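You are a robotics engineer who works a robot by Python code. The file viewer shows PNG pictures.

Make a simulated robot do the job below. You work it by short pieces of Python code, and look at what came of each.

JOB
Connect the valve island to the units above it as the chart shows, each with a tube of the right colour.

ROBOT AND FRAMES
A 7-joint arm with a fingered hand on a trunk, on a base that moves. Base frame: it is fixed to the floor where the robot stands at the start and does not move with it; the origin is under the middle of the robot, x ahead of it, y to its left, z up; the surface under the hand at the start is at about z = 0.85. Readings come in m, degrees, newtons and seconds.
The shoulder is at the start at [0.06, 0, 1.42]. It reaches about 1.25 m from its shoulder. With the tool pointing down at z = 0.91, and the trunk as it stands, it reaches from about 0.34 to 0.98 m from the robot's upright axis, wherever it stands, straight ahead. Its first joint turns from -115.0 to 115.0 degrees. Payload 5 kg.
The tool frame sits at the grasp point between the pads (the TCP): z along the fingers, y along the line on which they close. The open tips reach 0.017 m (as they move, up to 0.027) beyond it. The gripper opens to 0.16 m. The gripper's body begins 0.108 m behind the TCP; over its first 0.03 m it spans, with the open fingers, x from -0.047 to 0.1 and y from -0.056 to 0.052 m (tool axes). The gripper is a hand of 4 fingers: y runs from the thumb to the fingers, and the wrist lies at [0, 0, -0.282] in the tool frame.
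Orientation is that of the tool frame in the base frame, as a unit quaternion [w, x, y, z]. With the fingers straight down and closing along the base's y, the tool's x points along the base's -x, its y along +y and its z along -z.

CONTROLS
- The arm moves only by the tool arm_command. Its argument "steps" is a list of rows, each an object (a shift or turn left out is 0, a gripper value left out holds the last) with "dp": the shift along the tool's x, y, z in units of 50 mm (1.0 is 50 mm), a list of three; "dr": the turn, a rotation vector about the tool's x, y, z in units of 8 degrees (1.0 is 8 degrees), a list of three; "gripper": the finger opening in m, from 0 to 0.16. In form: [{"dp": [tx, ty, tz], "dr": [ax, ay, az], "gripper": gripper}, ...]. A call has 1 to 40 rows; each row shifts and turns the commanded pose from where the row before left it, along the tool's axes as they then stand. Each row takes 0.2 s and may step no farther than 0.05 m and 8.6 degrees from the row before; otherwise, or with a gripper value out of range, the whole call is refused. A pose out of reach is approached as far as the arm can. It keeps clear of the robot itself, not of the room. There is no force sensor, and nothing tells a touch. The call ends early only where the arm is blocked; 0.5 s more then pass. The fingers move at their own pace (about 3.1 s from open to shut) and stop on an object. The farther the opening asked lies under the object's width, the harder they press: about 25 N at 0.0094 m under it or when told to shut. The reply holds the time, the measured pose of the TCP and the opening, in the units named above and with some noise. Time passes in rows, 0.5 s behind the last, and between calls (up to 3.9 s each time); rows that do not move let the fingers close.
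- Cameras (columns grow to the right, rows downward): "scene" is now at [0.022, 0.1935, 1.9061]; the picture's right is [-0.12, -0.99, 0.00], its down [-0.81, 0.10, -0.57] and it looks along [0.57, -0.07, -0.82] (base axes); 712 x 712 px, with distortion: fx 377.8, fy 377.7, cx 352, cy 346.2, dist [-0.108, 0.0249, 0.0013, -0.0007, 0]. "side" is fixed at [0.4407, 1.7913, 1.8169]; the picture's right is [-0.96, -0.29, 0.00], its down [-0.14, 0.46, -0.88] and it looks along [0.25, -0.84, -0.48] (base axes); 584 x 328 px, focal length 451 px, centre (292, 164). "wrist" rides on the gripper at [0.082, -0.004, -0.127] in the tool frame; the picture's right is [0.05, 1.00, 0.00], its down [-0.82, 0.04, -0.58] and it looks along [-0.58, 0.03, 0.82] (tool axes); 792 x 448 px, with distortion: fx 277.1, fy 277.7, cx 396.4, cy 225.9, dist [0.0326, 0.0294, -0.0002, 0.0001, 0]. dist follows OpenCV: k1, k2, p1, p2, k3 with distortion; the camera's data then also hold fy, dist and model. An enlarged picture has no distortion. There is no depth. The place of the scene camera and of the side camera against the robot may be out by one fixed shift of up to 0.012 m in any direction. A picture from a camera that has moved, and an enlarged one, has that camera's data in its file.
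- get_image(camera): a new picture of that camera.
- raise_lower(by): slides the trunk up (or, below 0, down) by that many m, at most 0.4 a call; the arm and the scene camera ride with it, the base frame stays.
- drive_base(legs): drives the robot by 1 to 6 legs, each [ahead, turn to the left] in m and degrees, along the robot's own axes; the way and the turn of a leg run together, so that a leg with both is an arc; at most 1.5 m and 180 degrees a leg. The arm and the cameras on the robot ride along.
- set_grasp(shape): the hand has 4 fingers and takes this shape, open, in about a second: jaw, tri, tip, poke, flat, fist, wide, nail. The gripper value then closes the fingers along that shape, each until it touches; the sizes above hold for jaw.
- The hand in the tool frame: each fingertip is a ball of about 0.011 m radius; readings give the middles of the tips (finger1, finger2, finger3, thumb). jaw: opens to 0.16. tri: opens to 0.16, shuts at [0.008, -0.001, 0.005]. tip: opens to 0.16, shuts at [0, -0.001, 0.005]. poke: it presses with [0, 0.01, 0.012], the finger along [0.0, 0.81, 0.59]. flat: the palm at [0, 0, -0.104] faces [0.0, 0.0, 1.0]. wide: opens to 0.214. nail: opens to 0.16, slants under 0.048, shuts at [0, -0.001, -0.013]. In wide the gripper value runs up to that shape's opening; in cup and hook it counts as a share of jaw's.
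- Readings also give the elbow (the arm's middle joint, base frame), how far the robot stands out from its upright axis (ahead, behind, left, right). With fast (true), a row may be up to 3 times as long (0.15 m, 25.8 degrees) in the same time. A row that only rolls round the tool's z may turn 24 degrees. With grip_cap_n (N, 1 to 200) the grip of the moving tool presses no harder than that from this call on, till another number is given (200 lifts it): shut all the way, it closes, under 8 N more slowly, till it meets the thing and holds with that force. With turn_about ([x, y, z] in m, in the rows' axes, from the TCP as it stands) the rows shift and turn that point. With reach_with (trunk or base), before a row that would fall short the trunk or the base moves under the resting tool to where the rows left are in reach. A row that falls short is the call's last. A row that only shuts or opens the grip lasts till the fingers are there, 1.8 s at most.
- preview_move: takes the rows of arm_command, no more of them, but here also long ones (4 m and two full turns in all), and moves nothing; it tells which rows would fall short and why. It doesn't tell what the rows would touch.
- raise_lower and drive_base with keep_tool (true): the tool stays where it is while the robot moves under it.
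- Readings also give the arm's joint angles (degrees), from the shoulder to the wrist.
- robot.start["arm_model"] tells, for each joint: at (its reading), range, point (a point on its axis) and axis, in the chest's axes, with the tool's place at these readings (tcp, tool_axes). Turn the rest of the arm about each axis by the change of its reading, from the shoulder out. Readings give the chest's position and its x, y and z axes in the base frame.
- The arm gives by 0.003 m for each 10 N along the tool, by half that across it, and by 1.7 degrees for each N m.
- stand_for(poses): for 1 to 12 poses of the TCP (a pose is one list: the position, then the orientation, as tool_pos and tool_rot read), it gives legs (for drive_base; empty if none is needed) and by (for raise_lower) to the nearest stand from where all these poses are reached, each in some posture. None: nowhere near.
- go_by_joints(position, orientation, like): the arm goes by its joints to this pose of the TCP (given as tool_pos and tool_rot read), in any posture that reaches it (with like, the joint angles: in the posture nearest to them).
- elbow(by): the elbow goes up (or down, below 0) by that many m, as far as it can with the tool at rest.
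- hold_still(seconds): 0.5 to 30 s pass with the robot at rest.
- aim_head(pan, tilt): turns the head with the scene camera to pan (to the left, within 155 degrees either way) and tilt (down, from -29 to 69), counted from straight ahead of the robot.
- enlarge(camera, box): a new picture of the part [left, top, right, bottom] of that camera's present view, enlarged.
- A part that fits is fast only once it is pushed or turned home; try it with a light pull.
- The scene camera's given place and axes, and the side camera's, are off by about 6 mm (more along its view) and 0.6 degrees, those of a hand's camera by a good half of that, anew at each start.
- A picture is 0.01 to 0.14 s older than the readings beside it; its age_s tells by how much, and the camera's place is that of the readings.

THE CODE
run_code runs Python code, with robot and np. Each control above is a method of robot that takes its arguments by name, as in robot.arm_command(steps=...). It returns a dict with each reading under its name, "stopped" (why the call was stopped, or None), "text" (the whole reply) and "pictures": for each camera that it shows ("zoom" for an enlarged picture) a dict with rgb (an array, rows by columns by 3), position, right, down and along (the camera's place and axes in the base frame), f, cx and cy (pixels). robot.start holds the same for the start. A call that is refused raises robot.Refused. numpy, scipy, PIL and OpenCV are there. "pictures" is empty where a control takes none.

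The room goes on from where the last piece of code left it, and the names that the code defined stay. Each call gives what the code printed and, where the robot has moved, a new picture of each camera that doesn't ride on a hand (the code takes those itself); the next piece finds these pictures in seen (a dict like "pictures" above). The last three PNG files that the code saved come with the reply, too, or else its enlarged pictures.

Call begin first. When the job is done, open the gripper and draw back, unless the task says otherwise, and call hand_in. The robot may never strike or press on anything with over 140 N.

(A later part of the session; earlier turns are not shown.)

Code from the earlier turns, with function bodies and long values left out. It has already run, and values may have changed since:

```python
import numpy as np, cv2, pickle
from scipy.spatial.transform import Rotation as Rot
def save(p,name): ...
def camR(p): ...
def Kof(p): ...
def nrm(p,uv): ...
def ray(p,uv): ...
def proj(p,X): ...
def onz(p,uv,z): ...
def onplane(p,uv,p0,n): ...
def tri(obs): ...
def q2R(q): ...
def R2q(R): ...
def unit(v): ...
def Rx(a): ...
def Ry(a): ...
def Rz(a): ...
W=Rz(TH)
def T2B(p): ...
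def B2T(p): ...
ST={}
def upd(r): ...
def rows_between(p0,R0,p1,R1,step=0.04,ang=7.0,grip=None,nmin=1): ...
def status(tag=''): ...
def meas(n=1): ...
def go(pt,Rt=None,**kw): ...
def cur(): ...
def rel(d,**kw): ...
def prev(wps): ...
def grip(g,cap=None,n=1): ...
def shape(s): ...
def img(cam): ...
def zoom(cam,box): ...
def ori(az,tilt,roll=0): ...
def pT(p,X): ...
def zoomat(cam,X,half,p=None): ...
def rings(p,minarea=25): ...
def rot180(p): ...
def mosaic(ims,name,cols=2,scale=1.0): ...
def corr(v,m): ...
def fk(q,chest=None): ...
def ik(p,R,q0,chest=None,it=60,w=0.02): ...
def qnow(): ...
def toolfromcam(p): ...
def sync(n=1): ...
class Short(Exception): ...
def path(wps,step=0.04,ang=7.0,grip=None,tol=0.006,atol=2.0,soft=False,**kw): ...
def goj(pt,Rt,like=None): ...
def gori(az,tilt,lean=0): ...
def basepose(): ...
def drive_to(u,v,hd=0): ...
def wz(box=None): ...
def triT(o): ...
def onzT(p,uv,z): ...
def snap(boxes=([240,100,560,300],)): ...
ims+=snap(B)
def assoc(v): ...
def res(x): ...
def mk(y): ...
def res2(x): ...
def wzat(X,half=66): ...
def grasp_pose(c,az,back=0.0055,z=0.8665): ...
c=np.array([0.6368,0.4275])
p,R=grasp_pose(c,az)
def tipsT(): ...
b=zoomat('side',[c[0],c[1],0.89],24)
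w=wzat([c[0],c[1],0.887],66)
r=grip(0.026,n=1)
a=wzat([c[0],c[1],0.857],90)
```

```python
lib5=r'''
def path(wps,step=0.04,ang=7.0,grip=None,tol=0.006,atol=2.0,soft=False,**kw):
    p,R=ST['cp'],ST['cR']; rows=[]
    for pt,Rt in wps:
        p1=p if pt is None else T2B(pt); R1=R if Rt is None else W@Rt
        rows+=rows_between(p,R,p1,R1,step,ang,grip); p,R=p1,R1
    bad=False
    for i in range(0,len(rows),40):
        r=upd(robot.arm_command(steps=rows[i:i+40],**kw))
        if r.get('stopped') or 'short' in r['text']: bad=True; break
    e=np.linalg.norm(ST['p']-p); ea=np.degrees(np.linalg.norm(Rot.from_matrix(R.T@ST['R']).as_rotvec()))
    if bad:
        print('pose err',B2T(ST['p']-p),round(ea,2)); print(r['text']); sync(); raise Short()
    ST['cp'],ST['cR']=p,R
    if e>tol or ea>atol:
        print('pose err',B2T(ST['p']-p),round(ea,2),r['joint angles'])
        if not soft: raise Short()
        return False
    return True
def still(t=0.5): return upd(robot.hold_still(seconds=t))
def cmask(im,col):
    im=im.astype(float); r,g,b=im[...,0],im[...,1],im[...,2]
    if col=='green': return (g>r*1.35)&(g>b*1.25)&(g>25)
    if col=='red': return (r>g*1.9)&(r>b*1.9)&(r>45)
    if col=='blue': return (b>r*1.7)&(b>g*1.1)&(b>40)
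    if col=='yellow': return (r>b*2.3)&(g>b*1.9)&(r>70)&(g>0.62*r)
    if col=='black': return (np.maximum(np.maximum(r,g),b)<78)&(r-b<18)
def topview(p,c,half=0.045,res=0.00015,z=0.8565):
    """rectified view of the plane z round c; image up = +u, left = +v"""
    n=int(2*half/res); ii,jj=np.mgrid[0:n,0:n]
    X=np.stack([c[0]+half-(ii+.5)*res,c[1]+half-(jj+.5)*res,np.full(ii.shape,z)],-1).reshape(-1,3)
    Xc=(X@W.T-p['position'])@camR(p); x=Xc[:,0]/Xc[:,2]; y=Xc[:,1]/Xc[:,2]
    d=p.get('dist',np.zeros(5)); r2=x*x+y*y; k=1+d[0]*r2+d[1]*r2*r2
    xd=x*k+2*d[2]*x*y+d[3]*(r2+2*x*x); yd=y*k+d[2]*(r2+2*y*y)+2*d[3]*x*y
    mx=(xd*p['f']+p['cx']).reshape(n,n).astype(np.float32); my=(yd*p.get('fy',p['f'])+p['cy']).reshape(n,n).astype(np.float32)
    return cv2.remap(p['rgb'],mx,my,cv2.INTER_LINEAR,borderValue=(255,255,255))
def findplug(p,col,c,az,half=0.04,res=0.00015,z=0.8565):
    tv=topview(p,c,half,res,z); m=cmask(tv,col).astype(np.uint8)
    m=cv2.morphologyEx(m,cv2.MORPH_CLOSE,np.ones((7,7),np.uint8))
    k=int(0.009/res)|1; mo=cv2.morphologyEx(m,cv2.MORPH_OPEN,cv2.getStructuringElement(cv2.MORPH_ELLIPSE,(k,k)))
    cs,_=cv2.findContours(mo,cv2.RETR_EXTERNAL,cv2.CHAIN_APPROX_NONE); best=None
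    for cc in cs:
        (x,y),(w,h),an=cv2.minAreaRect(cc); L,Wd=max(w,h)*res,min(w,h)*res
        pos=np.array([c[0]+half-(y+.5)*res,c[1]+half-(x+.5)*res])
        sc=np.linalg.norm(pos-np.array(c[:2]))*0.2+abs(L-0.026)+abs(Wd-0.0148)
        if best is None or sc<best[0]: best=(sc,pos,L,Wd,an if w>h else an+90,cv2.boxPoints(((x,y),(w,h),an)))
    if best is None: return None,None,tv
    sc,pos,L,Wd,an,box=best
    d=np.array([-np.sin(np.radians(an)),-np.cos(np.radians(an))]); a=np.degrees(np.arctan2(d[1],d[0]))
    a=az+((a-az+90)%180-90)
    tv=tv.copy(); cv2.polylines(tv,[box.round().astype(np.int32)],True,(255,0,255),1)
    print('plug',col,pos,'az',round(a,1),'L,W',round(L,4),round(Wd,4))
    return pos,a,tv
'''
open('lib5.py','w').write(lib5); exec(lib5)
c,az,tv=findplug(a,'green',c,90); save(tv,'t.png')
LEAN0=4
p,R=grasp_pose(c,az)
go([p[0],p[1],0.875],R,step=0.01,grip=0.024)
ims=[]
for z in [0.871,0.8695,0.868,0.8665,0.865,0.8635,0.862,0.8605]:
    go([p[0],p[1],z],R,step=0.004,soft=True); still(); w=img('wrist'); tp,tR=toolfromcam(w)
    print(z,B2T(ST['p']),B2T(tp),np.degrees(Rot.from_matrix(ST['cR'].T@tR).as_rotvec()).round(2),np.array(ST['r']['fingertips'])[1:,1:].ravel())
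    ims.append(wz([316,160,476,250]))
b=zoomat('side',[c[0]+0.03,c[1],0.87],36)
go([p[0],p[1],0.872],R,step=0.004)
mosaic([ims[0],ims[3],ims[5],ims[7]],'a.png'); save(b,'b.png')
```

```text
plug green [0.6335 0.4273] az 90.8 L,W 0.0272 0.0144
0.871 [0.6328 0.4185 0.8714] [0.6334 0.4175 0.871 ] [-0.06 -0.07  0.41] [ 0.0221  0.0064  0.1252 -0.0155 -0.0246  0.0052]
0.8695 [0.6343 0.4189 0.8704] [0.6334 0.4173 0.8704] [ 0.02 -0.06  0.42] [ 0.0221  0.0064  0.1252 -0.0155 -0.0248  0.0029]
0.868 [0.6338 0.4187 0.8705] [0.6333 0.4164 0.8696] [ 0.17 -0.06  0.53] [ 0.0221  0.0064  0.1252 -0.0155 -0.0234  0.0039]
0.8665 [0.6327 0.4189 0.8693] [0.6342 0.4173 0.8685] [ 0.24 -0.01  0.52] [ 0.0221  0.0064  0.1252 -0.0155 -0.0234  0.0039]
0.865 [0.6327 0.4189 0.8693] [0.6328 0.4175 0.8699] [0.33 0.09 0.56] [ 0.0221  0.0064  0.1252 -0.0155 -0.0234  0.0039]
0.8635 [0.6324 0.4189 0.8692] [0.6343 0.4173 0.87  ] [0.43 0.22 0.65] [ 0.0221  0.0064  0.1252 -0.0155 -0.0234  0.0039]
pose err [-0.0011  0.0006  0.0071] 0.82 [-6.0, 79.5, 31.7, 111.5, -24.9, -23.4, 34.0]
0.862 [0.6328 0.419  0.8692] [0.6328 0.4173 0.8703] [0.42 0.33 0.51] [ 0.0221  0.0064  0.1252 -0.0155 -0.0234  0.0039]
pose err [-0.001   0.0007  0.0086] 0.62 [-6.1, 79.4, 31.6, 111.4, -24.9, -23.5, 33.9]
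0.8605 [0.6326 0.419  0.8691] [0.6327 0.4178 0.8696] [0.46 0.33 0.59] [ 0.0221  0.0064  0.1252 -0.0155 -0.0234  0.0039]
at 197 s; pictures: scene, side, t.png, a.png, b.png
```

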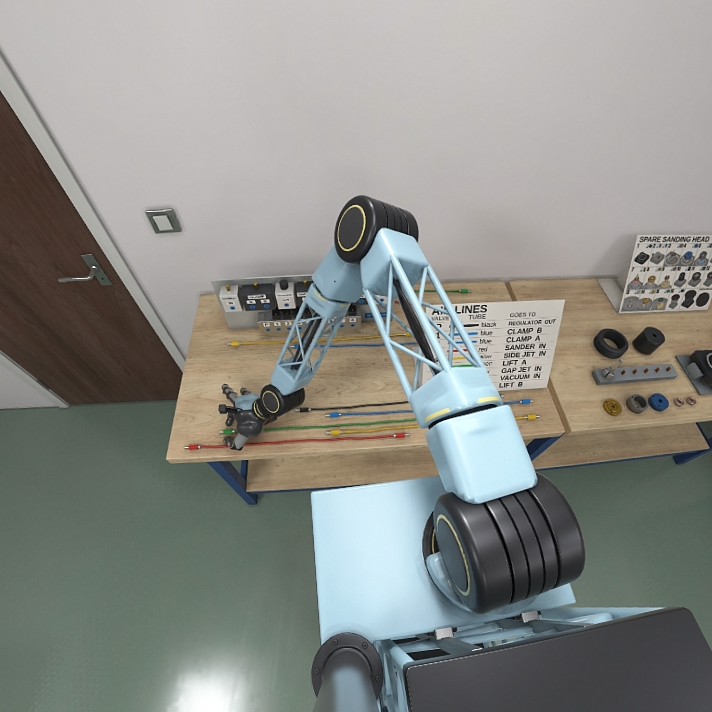

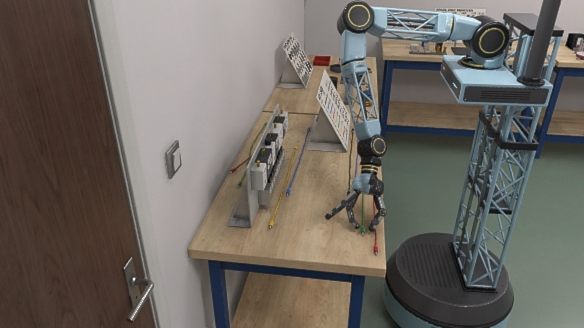

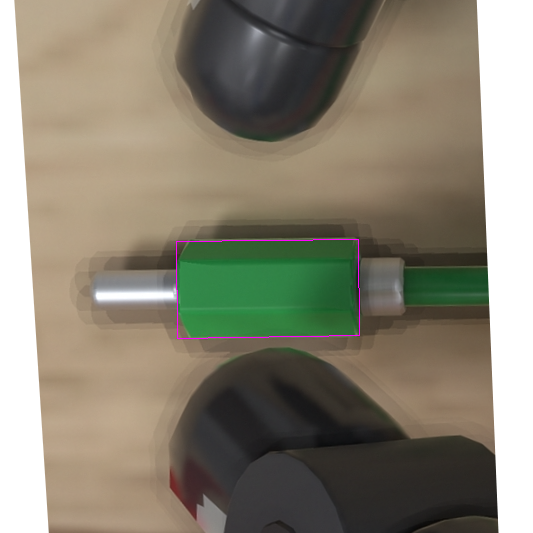

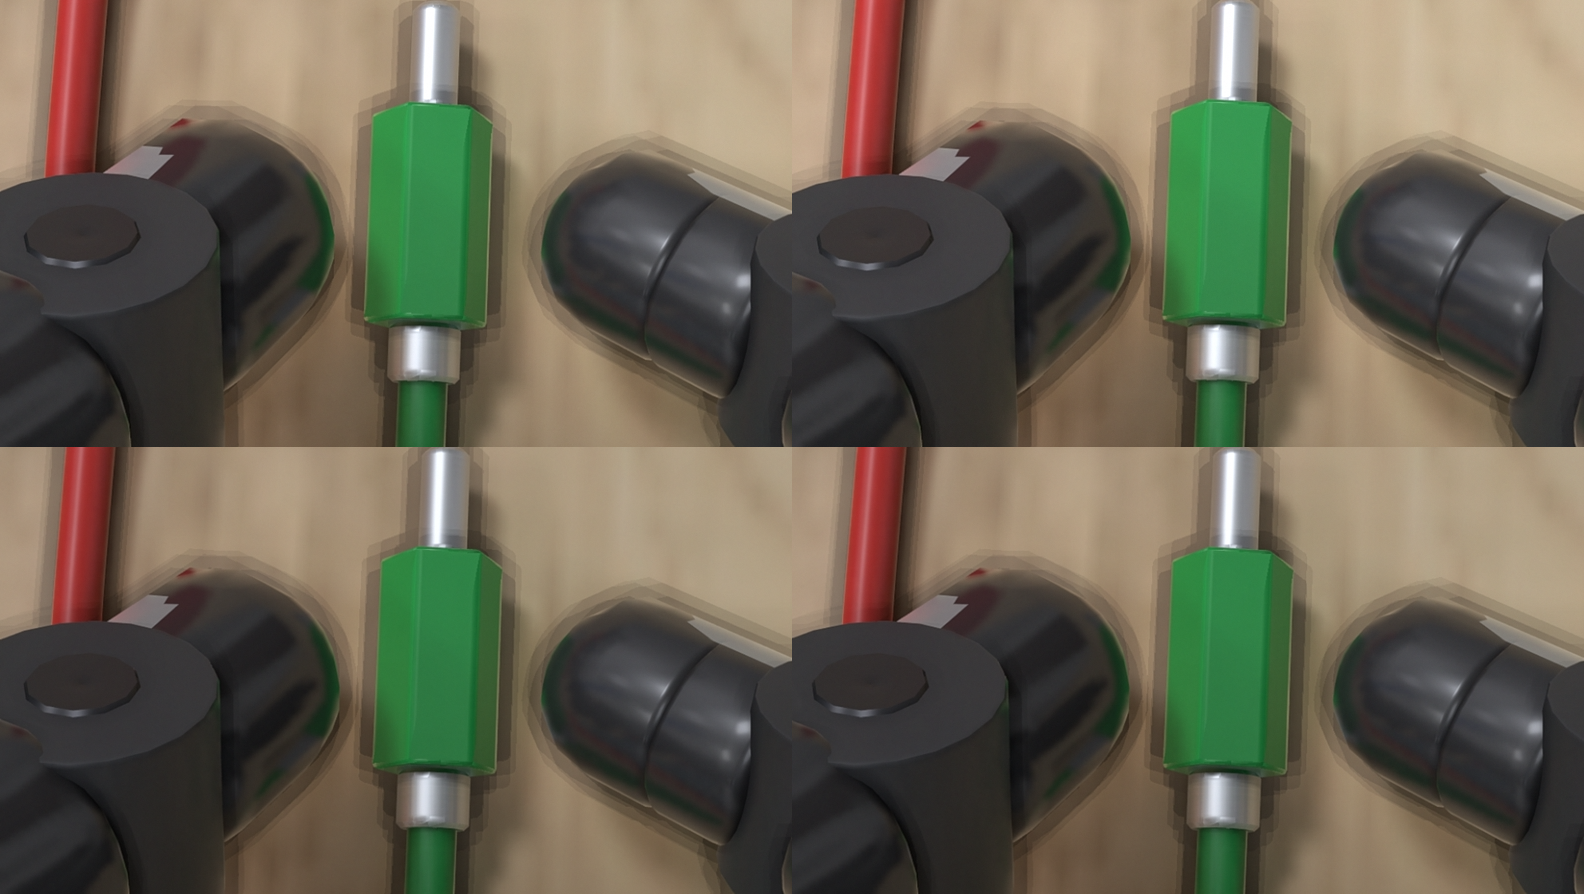

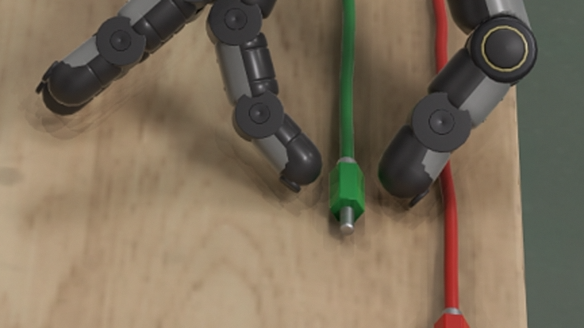

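```python
go([p[0],p[1],0.95],R,step=0.02)
ims=[]
for g,cap in [(0.012,5),(0.006,5),(0.002,5),(0.0,5),(0.0,25)]:
    r=grip(g,cap=cap,n=2); still(1.0); print(g,cap,ST['r']['opening'],ST['r']['fingertips'])
# look at the fingertips square on from the side camera
d=unit(np.array([p[0],p[1],0.99])-B2T([0.4407,1.7913,1.8169])); print(d)
Rl=gori(90,-30,0)
go([p[0]+0.05,p[1],0.99],Rl,grip=0.012); still(1.0); status()
ims.append(zoomat('side',cur()[0],24)); print(ST['r']['fingertips'])
shape('nail'); grip(0.012,n=2); still(1.0); ims.append(zoomat('side',cur()[0],24)); print(ST['r']['fingertips'])
mosaic(ims,'a.png',scale=1.3); print(ims[0]['f'])
shape('tip')
```

```text
0.012 5 0.0132 [[0.0299, 0.1253, -0.0146], [0.0005, 0.0162, 0.0055], [-0.0298, 0.1236, -0.014], [0.0004, -0.0192, 0.0042]]
0.006 5 0.0051 [[0.0305, 0.1237, -0.015], [-0.0005, 0.0129, 0.0058], [-0.0295, 0.1224, -0.0123], [0.0003, -0.0157, 0.0045]]
0.002 5 0.0 [[0.0297, 0.1087, -0.0021], [0.0005, 0.008, 0.0065], [-0.0303, 0.1061, -0.0004], [0.0004, -0.0111, 0.0045]]
0.0 5 0.0 [[0.0294, 0.1004, 0.002], [0.0003, 0.0075, 0.0072], [-0.0287, 0.1107, -0.0038], [-0.0002, -0.0101, 0.0039]]
0.0 25 0.0 [[0.0301, 0.094, 0.0036], [0.0, 0.007, 0.006], [-0.03, 0.1038, 0.0009], [0.0003, -0.0084, 0.0035]]
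[-0.0418 -0.841  -0.5394]
 T [0.6847 0.4205 0.9899] z [ 0.001 -0.5   -0.866] x [-0.003  0.866 -0.5  ] open 0.0111 q [-59.4, 68.2, -12.1, 74.5, -6.1, 62.9, 58.9] t 217.1
[[0.0301, 0.1253, -0.0154], [-0.0001, 0.0171, 0.006], [-0.0299, 0.1239, -0.0129], [-0.0004, -0.0186, 0.0041]]
[[0.0301, 0.1257, -0.0142], [0.0001, 0.0167, -0.0118], [-0.0302, 0.1253, -0.0157], [-0.0001, -0.0193, -0.0142]]
5473.8
at 224 s; pictures: scene, side, a.png
```

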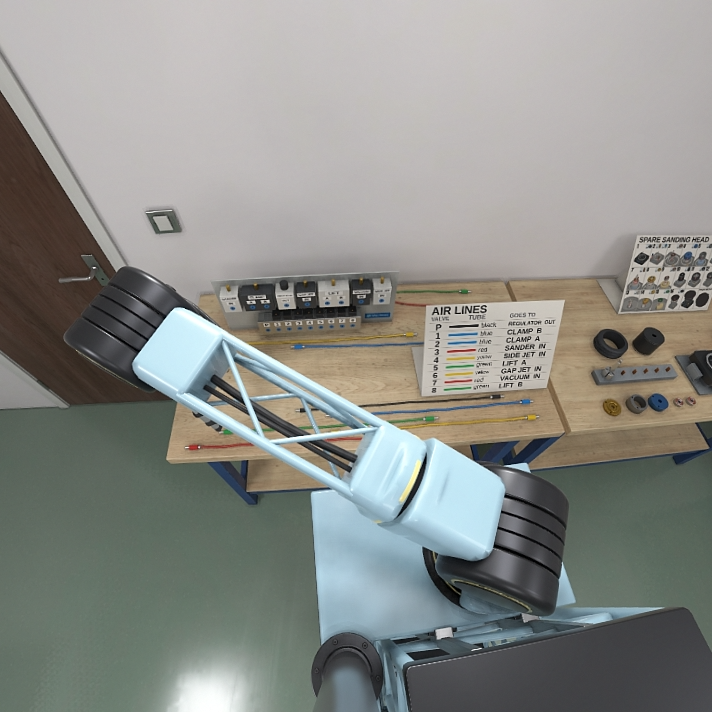

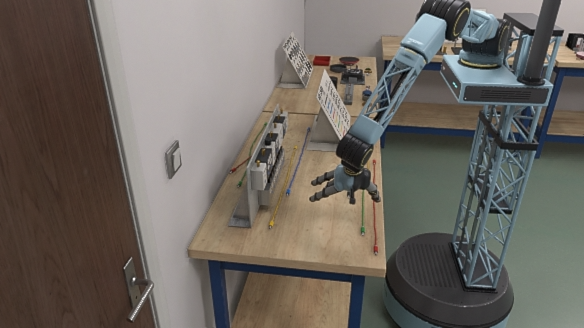

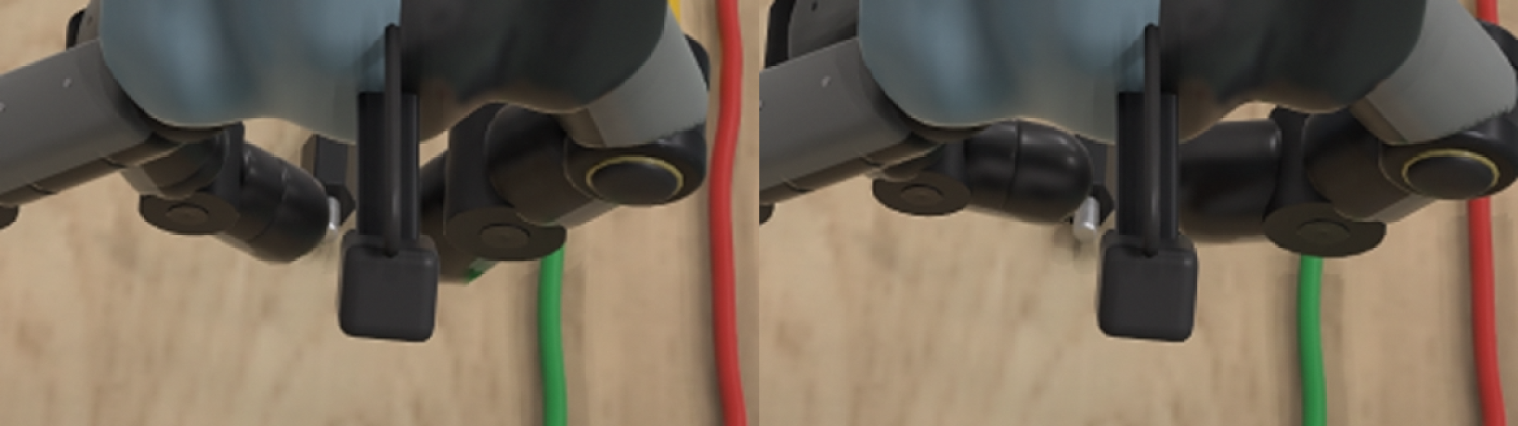

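```python
LEAN0=2
p,R=grasp_pose(c,az,z=0.8685)
go([p[0],p[1],0.96],gori(90,10,2),grip=0.024)
go([p[0],p[1],0.90],R); still(); status()
a=wzat([c[0],c[1],0.857],100); c,az,tv=findplug(a,'green',c,90)
p,R=grasp_pose(c,az,z=0.8685)
go(p+[0,0,0.008],R,step=0.01); go(p,R,step=0.004,grip=0.018); still(); status(); print(tipsT())
ims=[];sd=[]
for g,cap in [(0.0,3),(0.0,5)]:
    r=grip(g,cap=cap,n=2); still(); status(); print(ST['r']['fingertips'])
    ims.append(wz([316,160,476,250])); sd.append(zoomat('side',[c[0],c[1],0.865],24))
mosaic(ims+sd,'a.png')
```

```text
T [0.6352 0.4193 0.9001] z [ 0.019  0.67  -0.743] x [-0.029  0.743  0.669] open 0.0246 q [-5.6, 76.1, 32.4, 113.2, -25.6, -21.2, 37.2] t 227.7
plug green [0.6341 0.4262] az 90.7 L,W 0.0272 0.0145
 T [0.6342 0.4179 0.8694] z [ 0.015  0.67  -0.742] x [-0.029  0.742  0.67 ] open 0.0174 q [-5.5, 79.6, 31.8, 110.7, -26.9, -21.5, 36.4] t 230.2
[[0.7549 0.4336 0.9023]
 [0.653  0.4215 0.866 ]
 [0.7586 0.3869 0.8644]
 [0.6126 0.4206 0.8663]]
 T [0.6339 0.4182 0.8698] z [ 0.021  0.67  -0.742] x [-0.036  0.742  0.669] open 0.0014 q [-6.0, 79.4, 31.5, 111.0, -26.5, -22.2, 36.2] t 232.2
[[0.0301, 0.1117, -0.0052], [-0.0003, 0.0109, 0.0073], [-0.0299, 0.1154, -0.0058], [0.0004, -0.0155, 0.0038]]
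 T [0.6347 0.4171 0.8703] z [ 0.028  0.669 -0.743] x [-0.037  0.744  0.668] open 0.0005 q [-6.1, 79.2, 31.3, 111.0, -26.3, -22.4, 36.1] t 233.5
[[0.0298, 0.1001, 0.0023], [-0.0003, 0.0109, 0.0073], [-0.0302, 0.1122, -0.0046], [0.0004, -0.0155, 0.0038]]
at 233 s; pictures: scene, side, a.png
```

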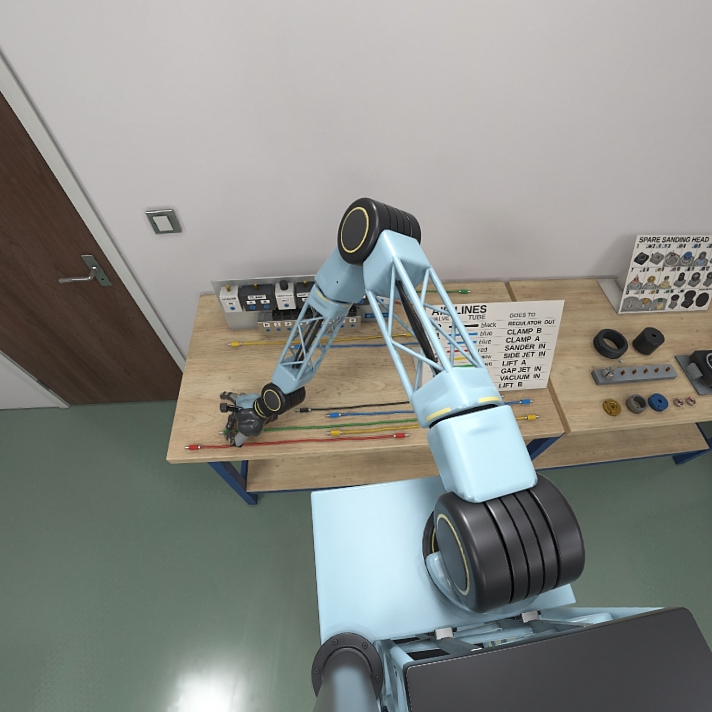

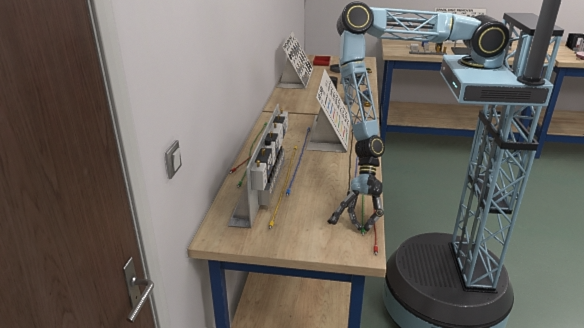

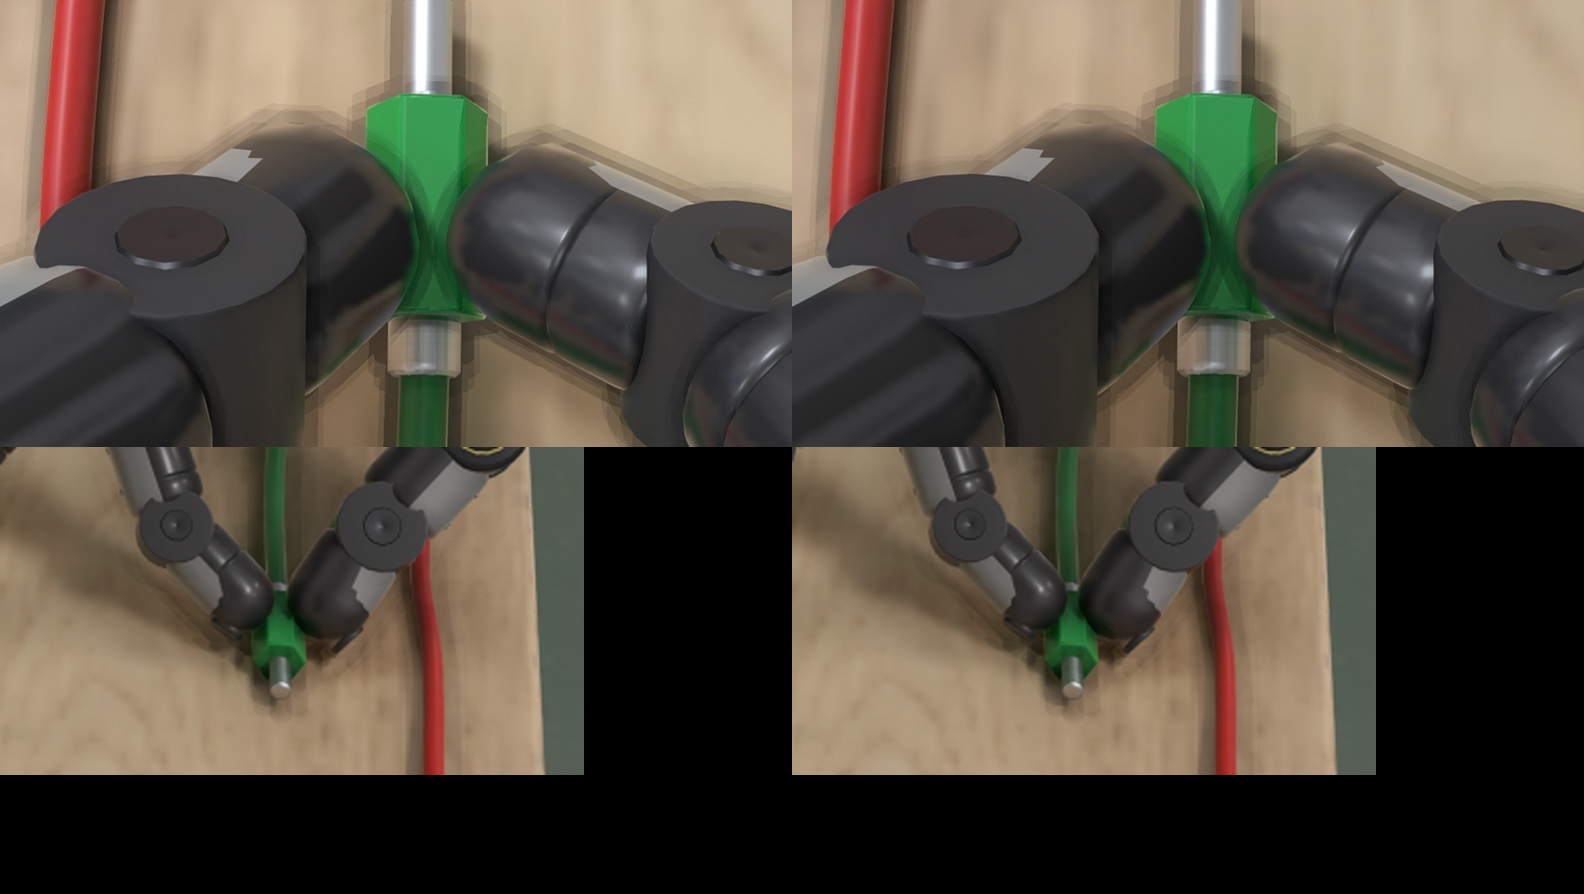

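```python
ims=[];sd=[]
for dz in [0.01,0.03]:
    rel([0,0,dz],step=0.004); still(); status(); print(ST['r']['fingertips'])
    ims.append(wz([316,140,476,230])); sd.append(zoomat('side',cur()[0],24))
mosaic(ims+sd,'a.png')
```

```text
T [0.6348 0.4181 0.8788] z [ 0.019  0.669 -0.743] x [-0.03   0.743  0.669] open 0.0 q [-5.6, 78.5, 31.9, 111.7, -26.2, -21.6, 36.4] t 235.0
[[0.0303, 0.1013, 0.0007], [-0.0003, 0.0067, 0.0063], [-0.0305, 0.1013, 0.0006], [-0.0001, -0.0116, 0.004]]
 T [0.6334 0.4154 0.9083] z [ 0.019  0.67  -0.743] x [-0.029  0.743  0.669] open 0.0 q [-5.1, 75.1, 32.8, 114.1, -25.0, -21.0, 36.8] t 237.6
[[0.0297, 0.0999, 0.0021], [-0.0003, 0.0067, 0.0063], [-0.0304, 0.1012, 0.0022], [-0.0001, -0.0116, 0.004]]
at 238 s; pictures: scene, side, a.png
```

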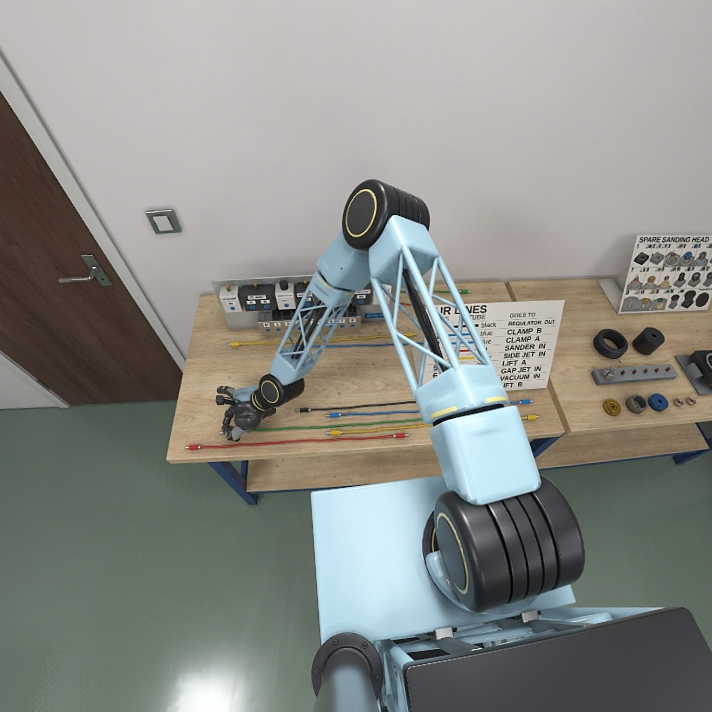

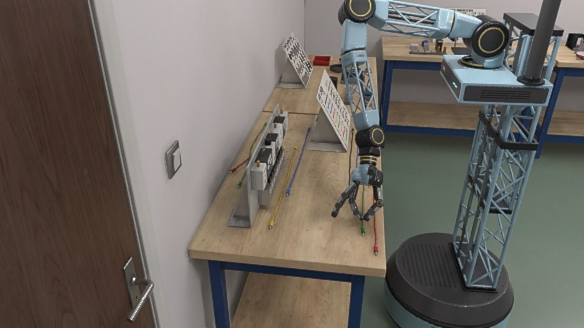

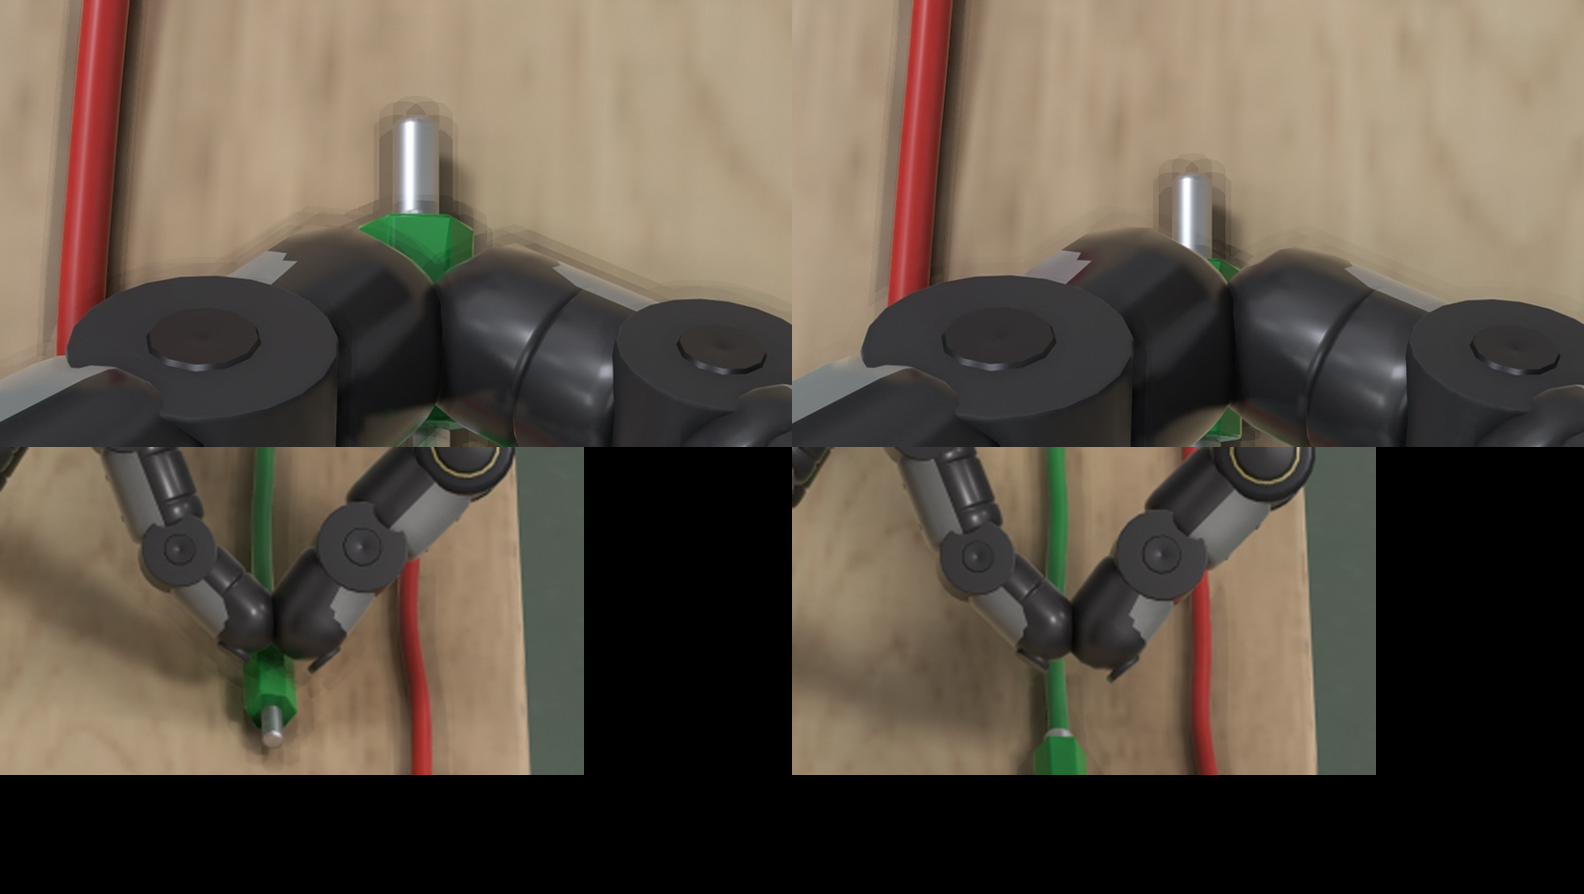

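```python
grip(0.03); go([0.64,0.50,0.93],gori(90,42,2)); still()
w=wz(); save(w,'a.png')
tv=topview(w,[0.66,0.53],half=0.13,res=0.0004,z=0.85); save(tv,'b.png')
```

```text
at 240 s; pictures: scene, side, a.png, b.png
```

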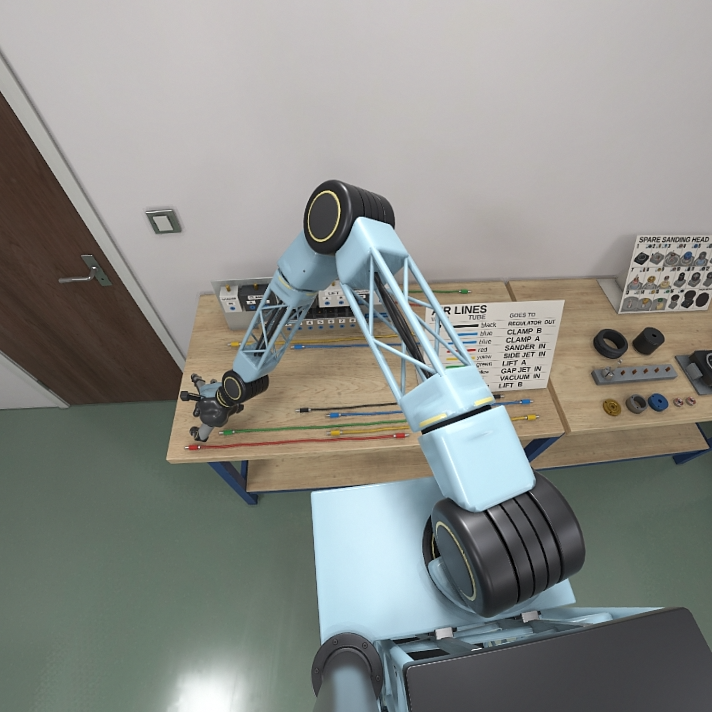

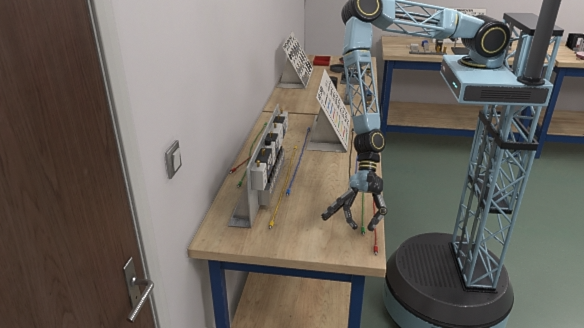

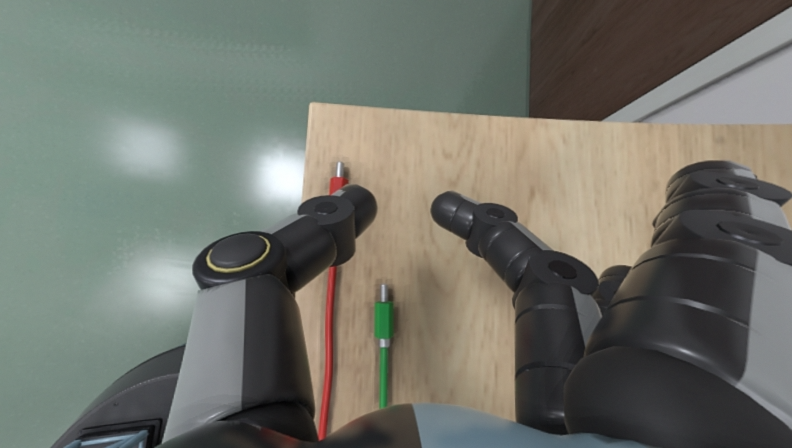

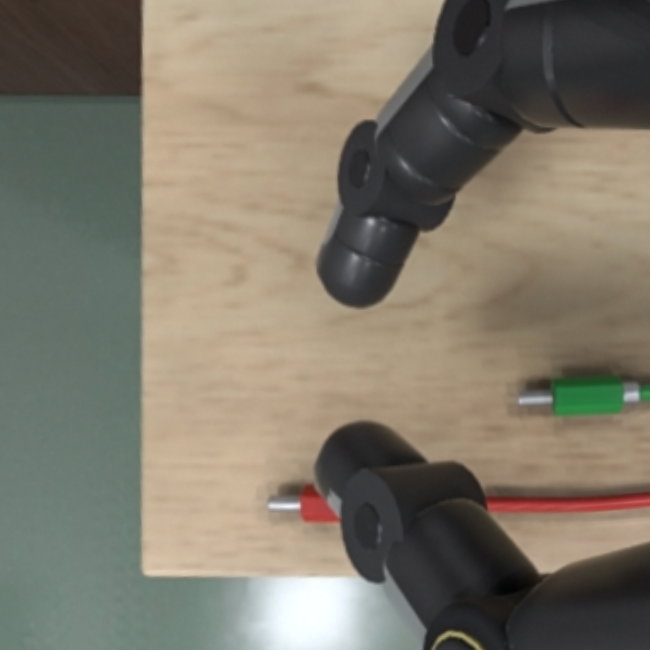

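```python
VE=0.604; UE=0.559
go([0.633,0.417,0.90],gori(90,42,3),grip=0.03); still()
c,az,tv=findplug(wzat([0.632,0.426,0.857],100),'green',[0.632,0.426],90)
LEAN0=3
p,R=grasp_pose(c,az,z=0.8685,back=0.003)
go(p+[0,0,0.008],R,step=0.01,grip=0.022); go(p,R,step=0.004); 
grip(0.0,cap=15,n=2); status(); print(ST['r']['fingertips'])
rel([0,0,0.008],step=0.004); still(); print(ST['r']['fingertips'])
a1=wz([316,130,476,220]); b1=zoomat('side',cur()[0],24)
rel([0.01,0.10,0.0],step=0.01); still(); print(ST['r']['fingertips'])
a2=wz([316,130,476,220]); b2=zoomat('side',cur()[0],24)
mosaic([a1,a2,b1,b2],'a.png')
```

```text
plug green [0.6329 0.427 ] az 92.8 L,W 0.0274 0.0145
 T [0.6343 0.4213 0.8706] z [ 0.01   0.668 -0.744] x [-0.074  0.742  0.666] open 0.0038 q [-6.3, 79.1, 31.3, 110.6, -28.1, -21.5, 36.0] t 245.8
[[0.0296, 0.1078, -0.0016], [0.0011, 0.0045, 0.0037], [-0.0305, 0.109, -0.0031], [0.0002, -0.0129, 0.0019]]
[[0.0303, 0.1016, 0.0014], [0.0004, 0.0026, 0.0044], [-0.0304, 0.0957, 0.0034], [0.0007, -0.0116, 0.0021]]
[[0.0303, 0.1016, 0.0014], [0.0, 0.0024, 0.005], [-0.0299, 0.0959, 0.0035], [0.0003, -0.0114, 0.0027]]
at 250 s; pictures: scene, side, a.png
```

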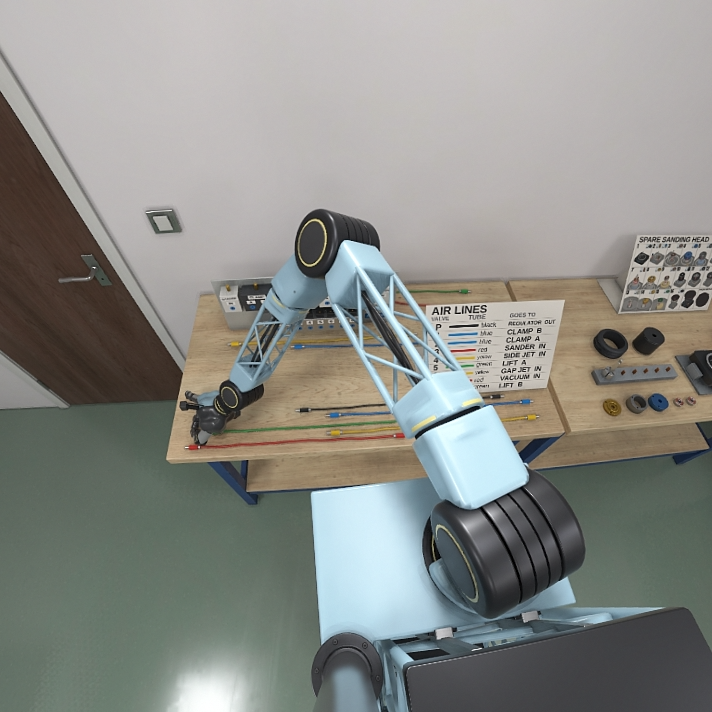

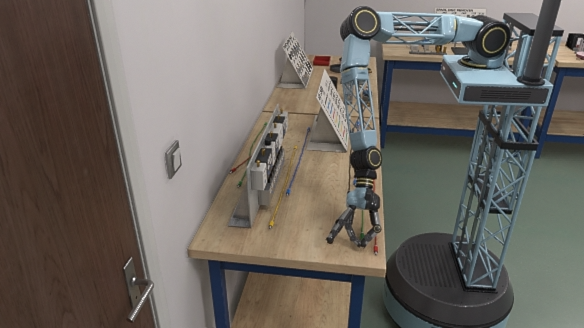

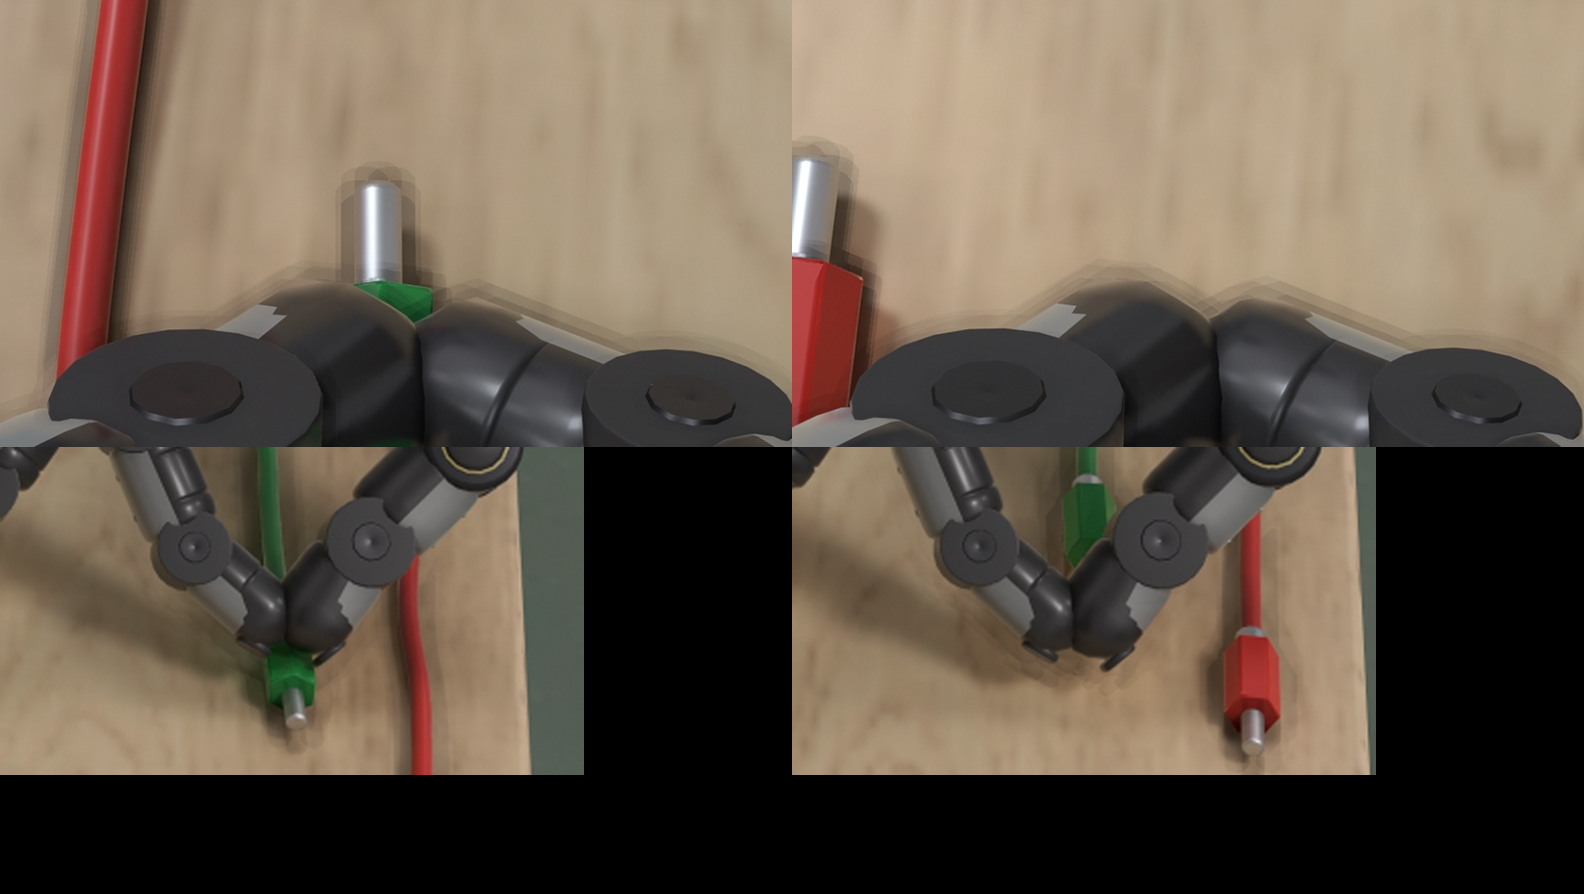

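```python
grip(0.03); rel([0,0,0.05]); shape('nail')
go([0.635,0.45,0.92],gori(90,0,0),grip=0.05); still(); status()
w=wz(); save(w,'a.png')
c,az,tv=findplug(wzat([0.635,0.45,0.857],110),'green',[0.635,0.45],90,half=0.06); save(tv,'b.png')
```

```text
T [0.6327 0.4496 0.9202] z [ 0.  0. -1.] x [0.002 1.    0.   ] open 0.051 q [-49.2, 62.6, 1.5, 95.3, -3.5, 22.3, 55.9] t 256.1
plug green [0.6337 0.4603] az 92.8 L,W 0.0286 0.0145
at 256 s; pictures: scene, side, a.png, b.png
```

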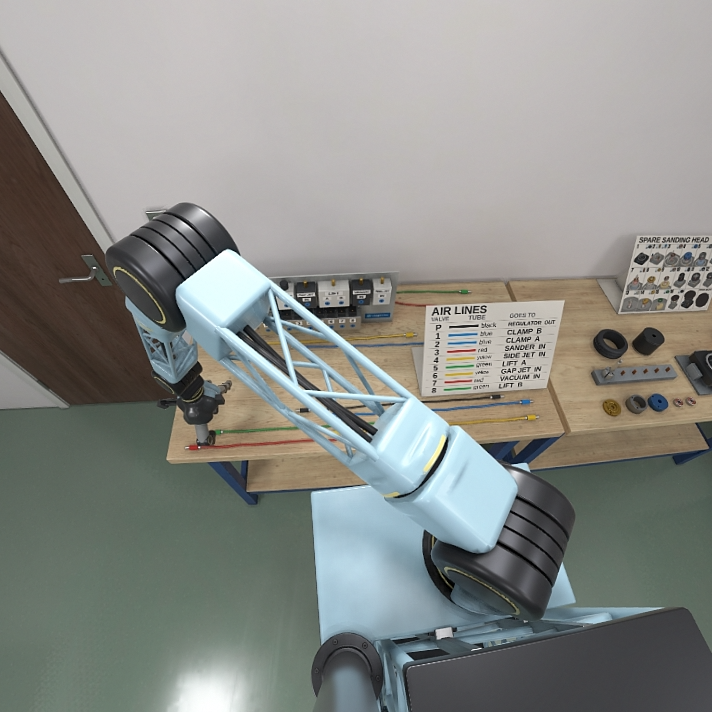

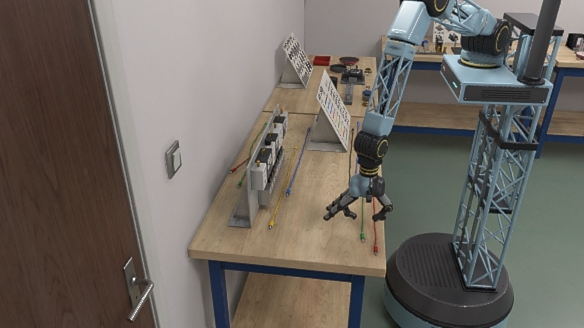

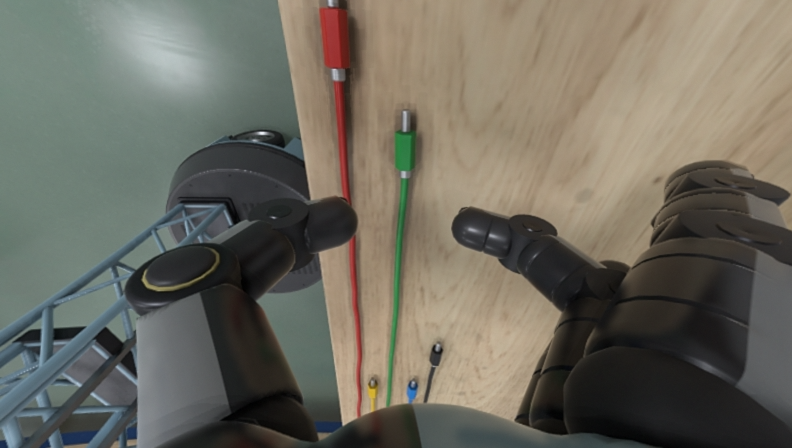

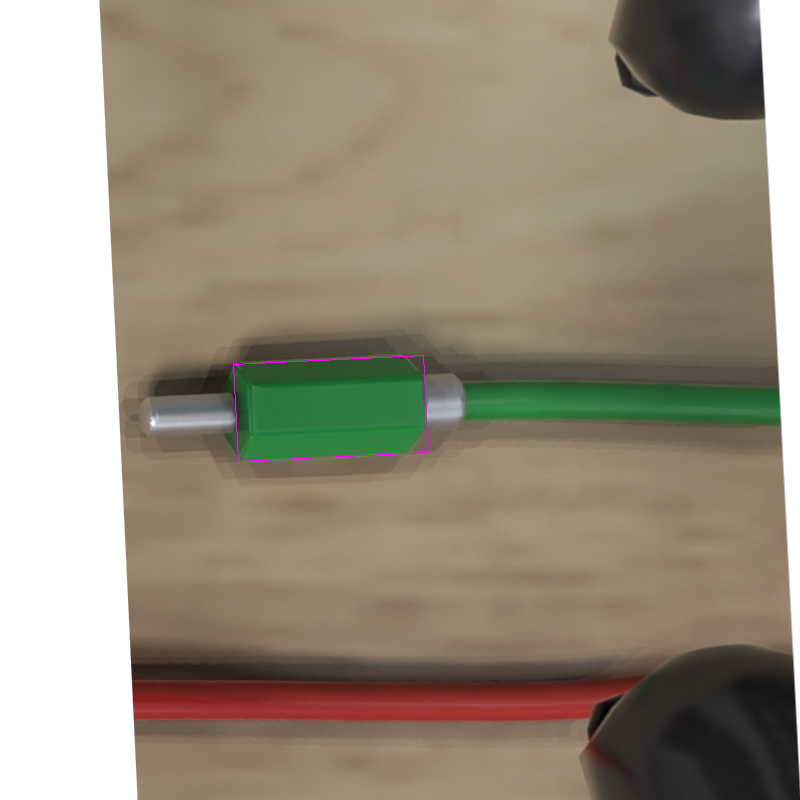

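```python
R=gori(az,0,0); p=np.array([c[0],c[1],0.850])+Rz(az)@[0,-0.001,0]
go(p+[0,0,0.03],R,grip=0.024); go(p+[0,0,0.008],R,step=0.01); still(); print(tipsT())
for dz in [0.004,0.002,0.0,-0.002]:
    go(p+[0,0,dz],R,step=0.004,soft=True); print(dz,B2T(ST['p']),np.degrees(Rot.from_matrix(ST['cR'].T@ST['R']).as_rotvec()).round(2))
go(p+[0,0,0.0005],R,step=0.004,soft=True)
b0=zoomat('side',cur()[0]+[0,0,0.01],30)
r=grip(0.0,cap=5,n=2); status(); print(r['fingertips'])
b1=zoomat('side',cur()[0]+[0,0,0.01],30); a1=wz([316,190,476,280])
rel([0,0,0.024],step=0.008); still(); status(); print(ST['r']['fingertips'])
b2=zoomat('side',cur()[0]+[0,0,0.01],30); a2=wz([316,190,476,280])
mosaic([a1,a2,b1,b2,b0],'a.png')
```

```text
[[0.7558 0.4962 0.8722]
 [0.6551 0.4609 0.8703]
 [0.7594 0.4365 0.8723]
 [0.6082 0.4594 0.8728]]
0.004 [0.6342 0.4611 0.8544] [ 0.19 -0.31 -0.13]
0.002 [0.6344 0.4598 0.8526] [ 0.19 -0.31 -0.13]
0.0 [0.6349 0.4606 0.851 ] [ 0.19 -0.31 -0.13]
-0.002 [0.6337 0.46   0.8487] [ 0.18 -0.15 -0.13]
 T [0.6348 0.46   0.8513] z [ 0.001 -0.004 -1.   ] x [-0.05   0.999 -0.004] open 0.006 q [-49.7, 70.2, 1.5, 89.3, -4.3, 20.7, 54.1] t 262.6
[[0.0298, 0.1163, -0.0075], [-0.0001, 0.0115, -0.0121], [-0.03, 0.1159, -0.0076], [-0.0007, -0.0178, -0.0146]]
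 T [0.6353 0.4593 0.8759] z [ 0.001 -0.004 -1.   ] x [-0.05   0.999 -0.004] open 0.0048 q [-49.7, 67.7, 1.4, 91.0, -4.1, 21.4, 54.0] t 264.3
[[0.03, 0.0995, 0.0026], [0.0, 0.0114, -0.0116], [-0.0304, 0.0994, 0.0025], [-0.0001, -0.017, -0.0144]]
at 264 s; pictures: scene, side, a.png
```

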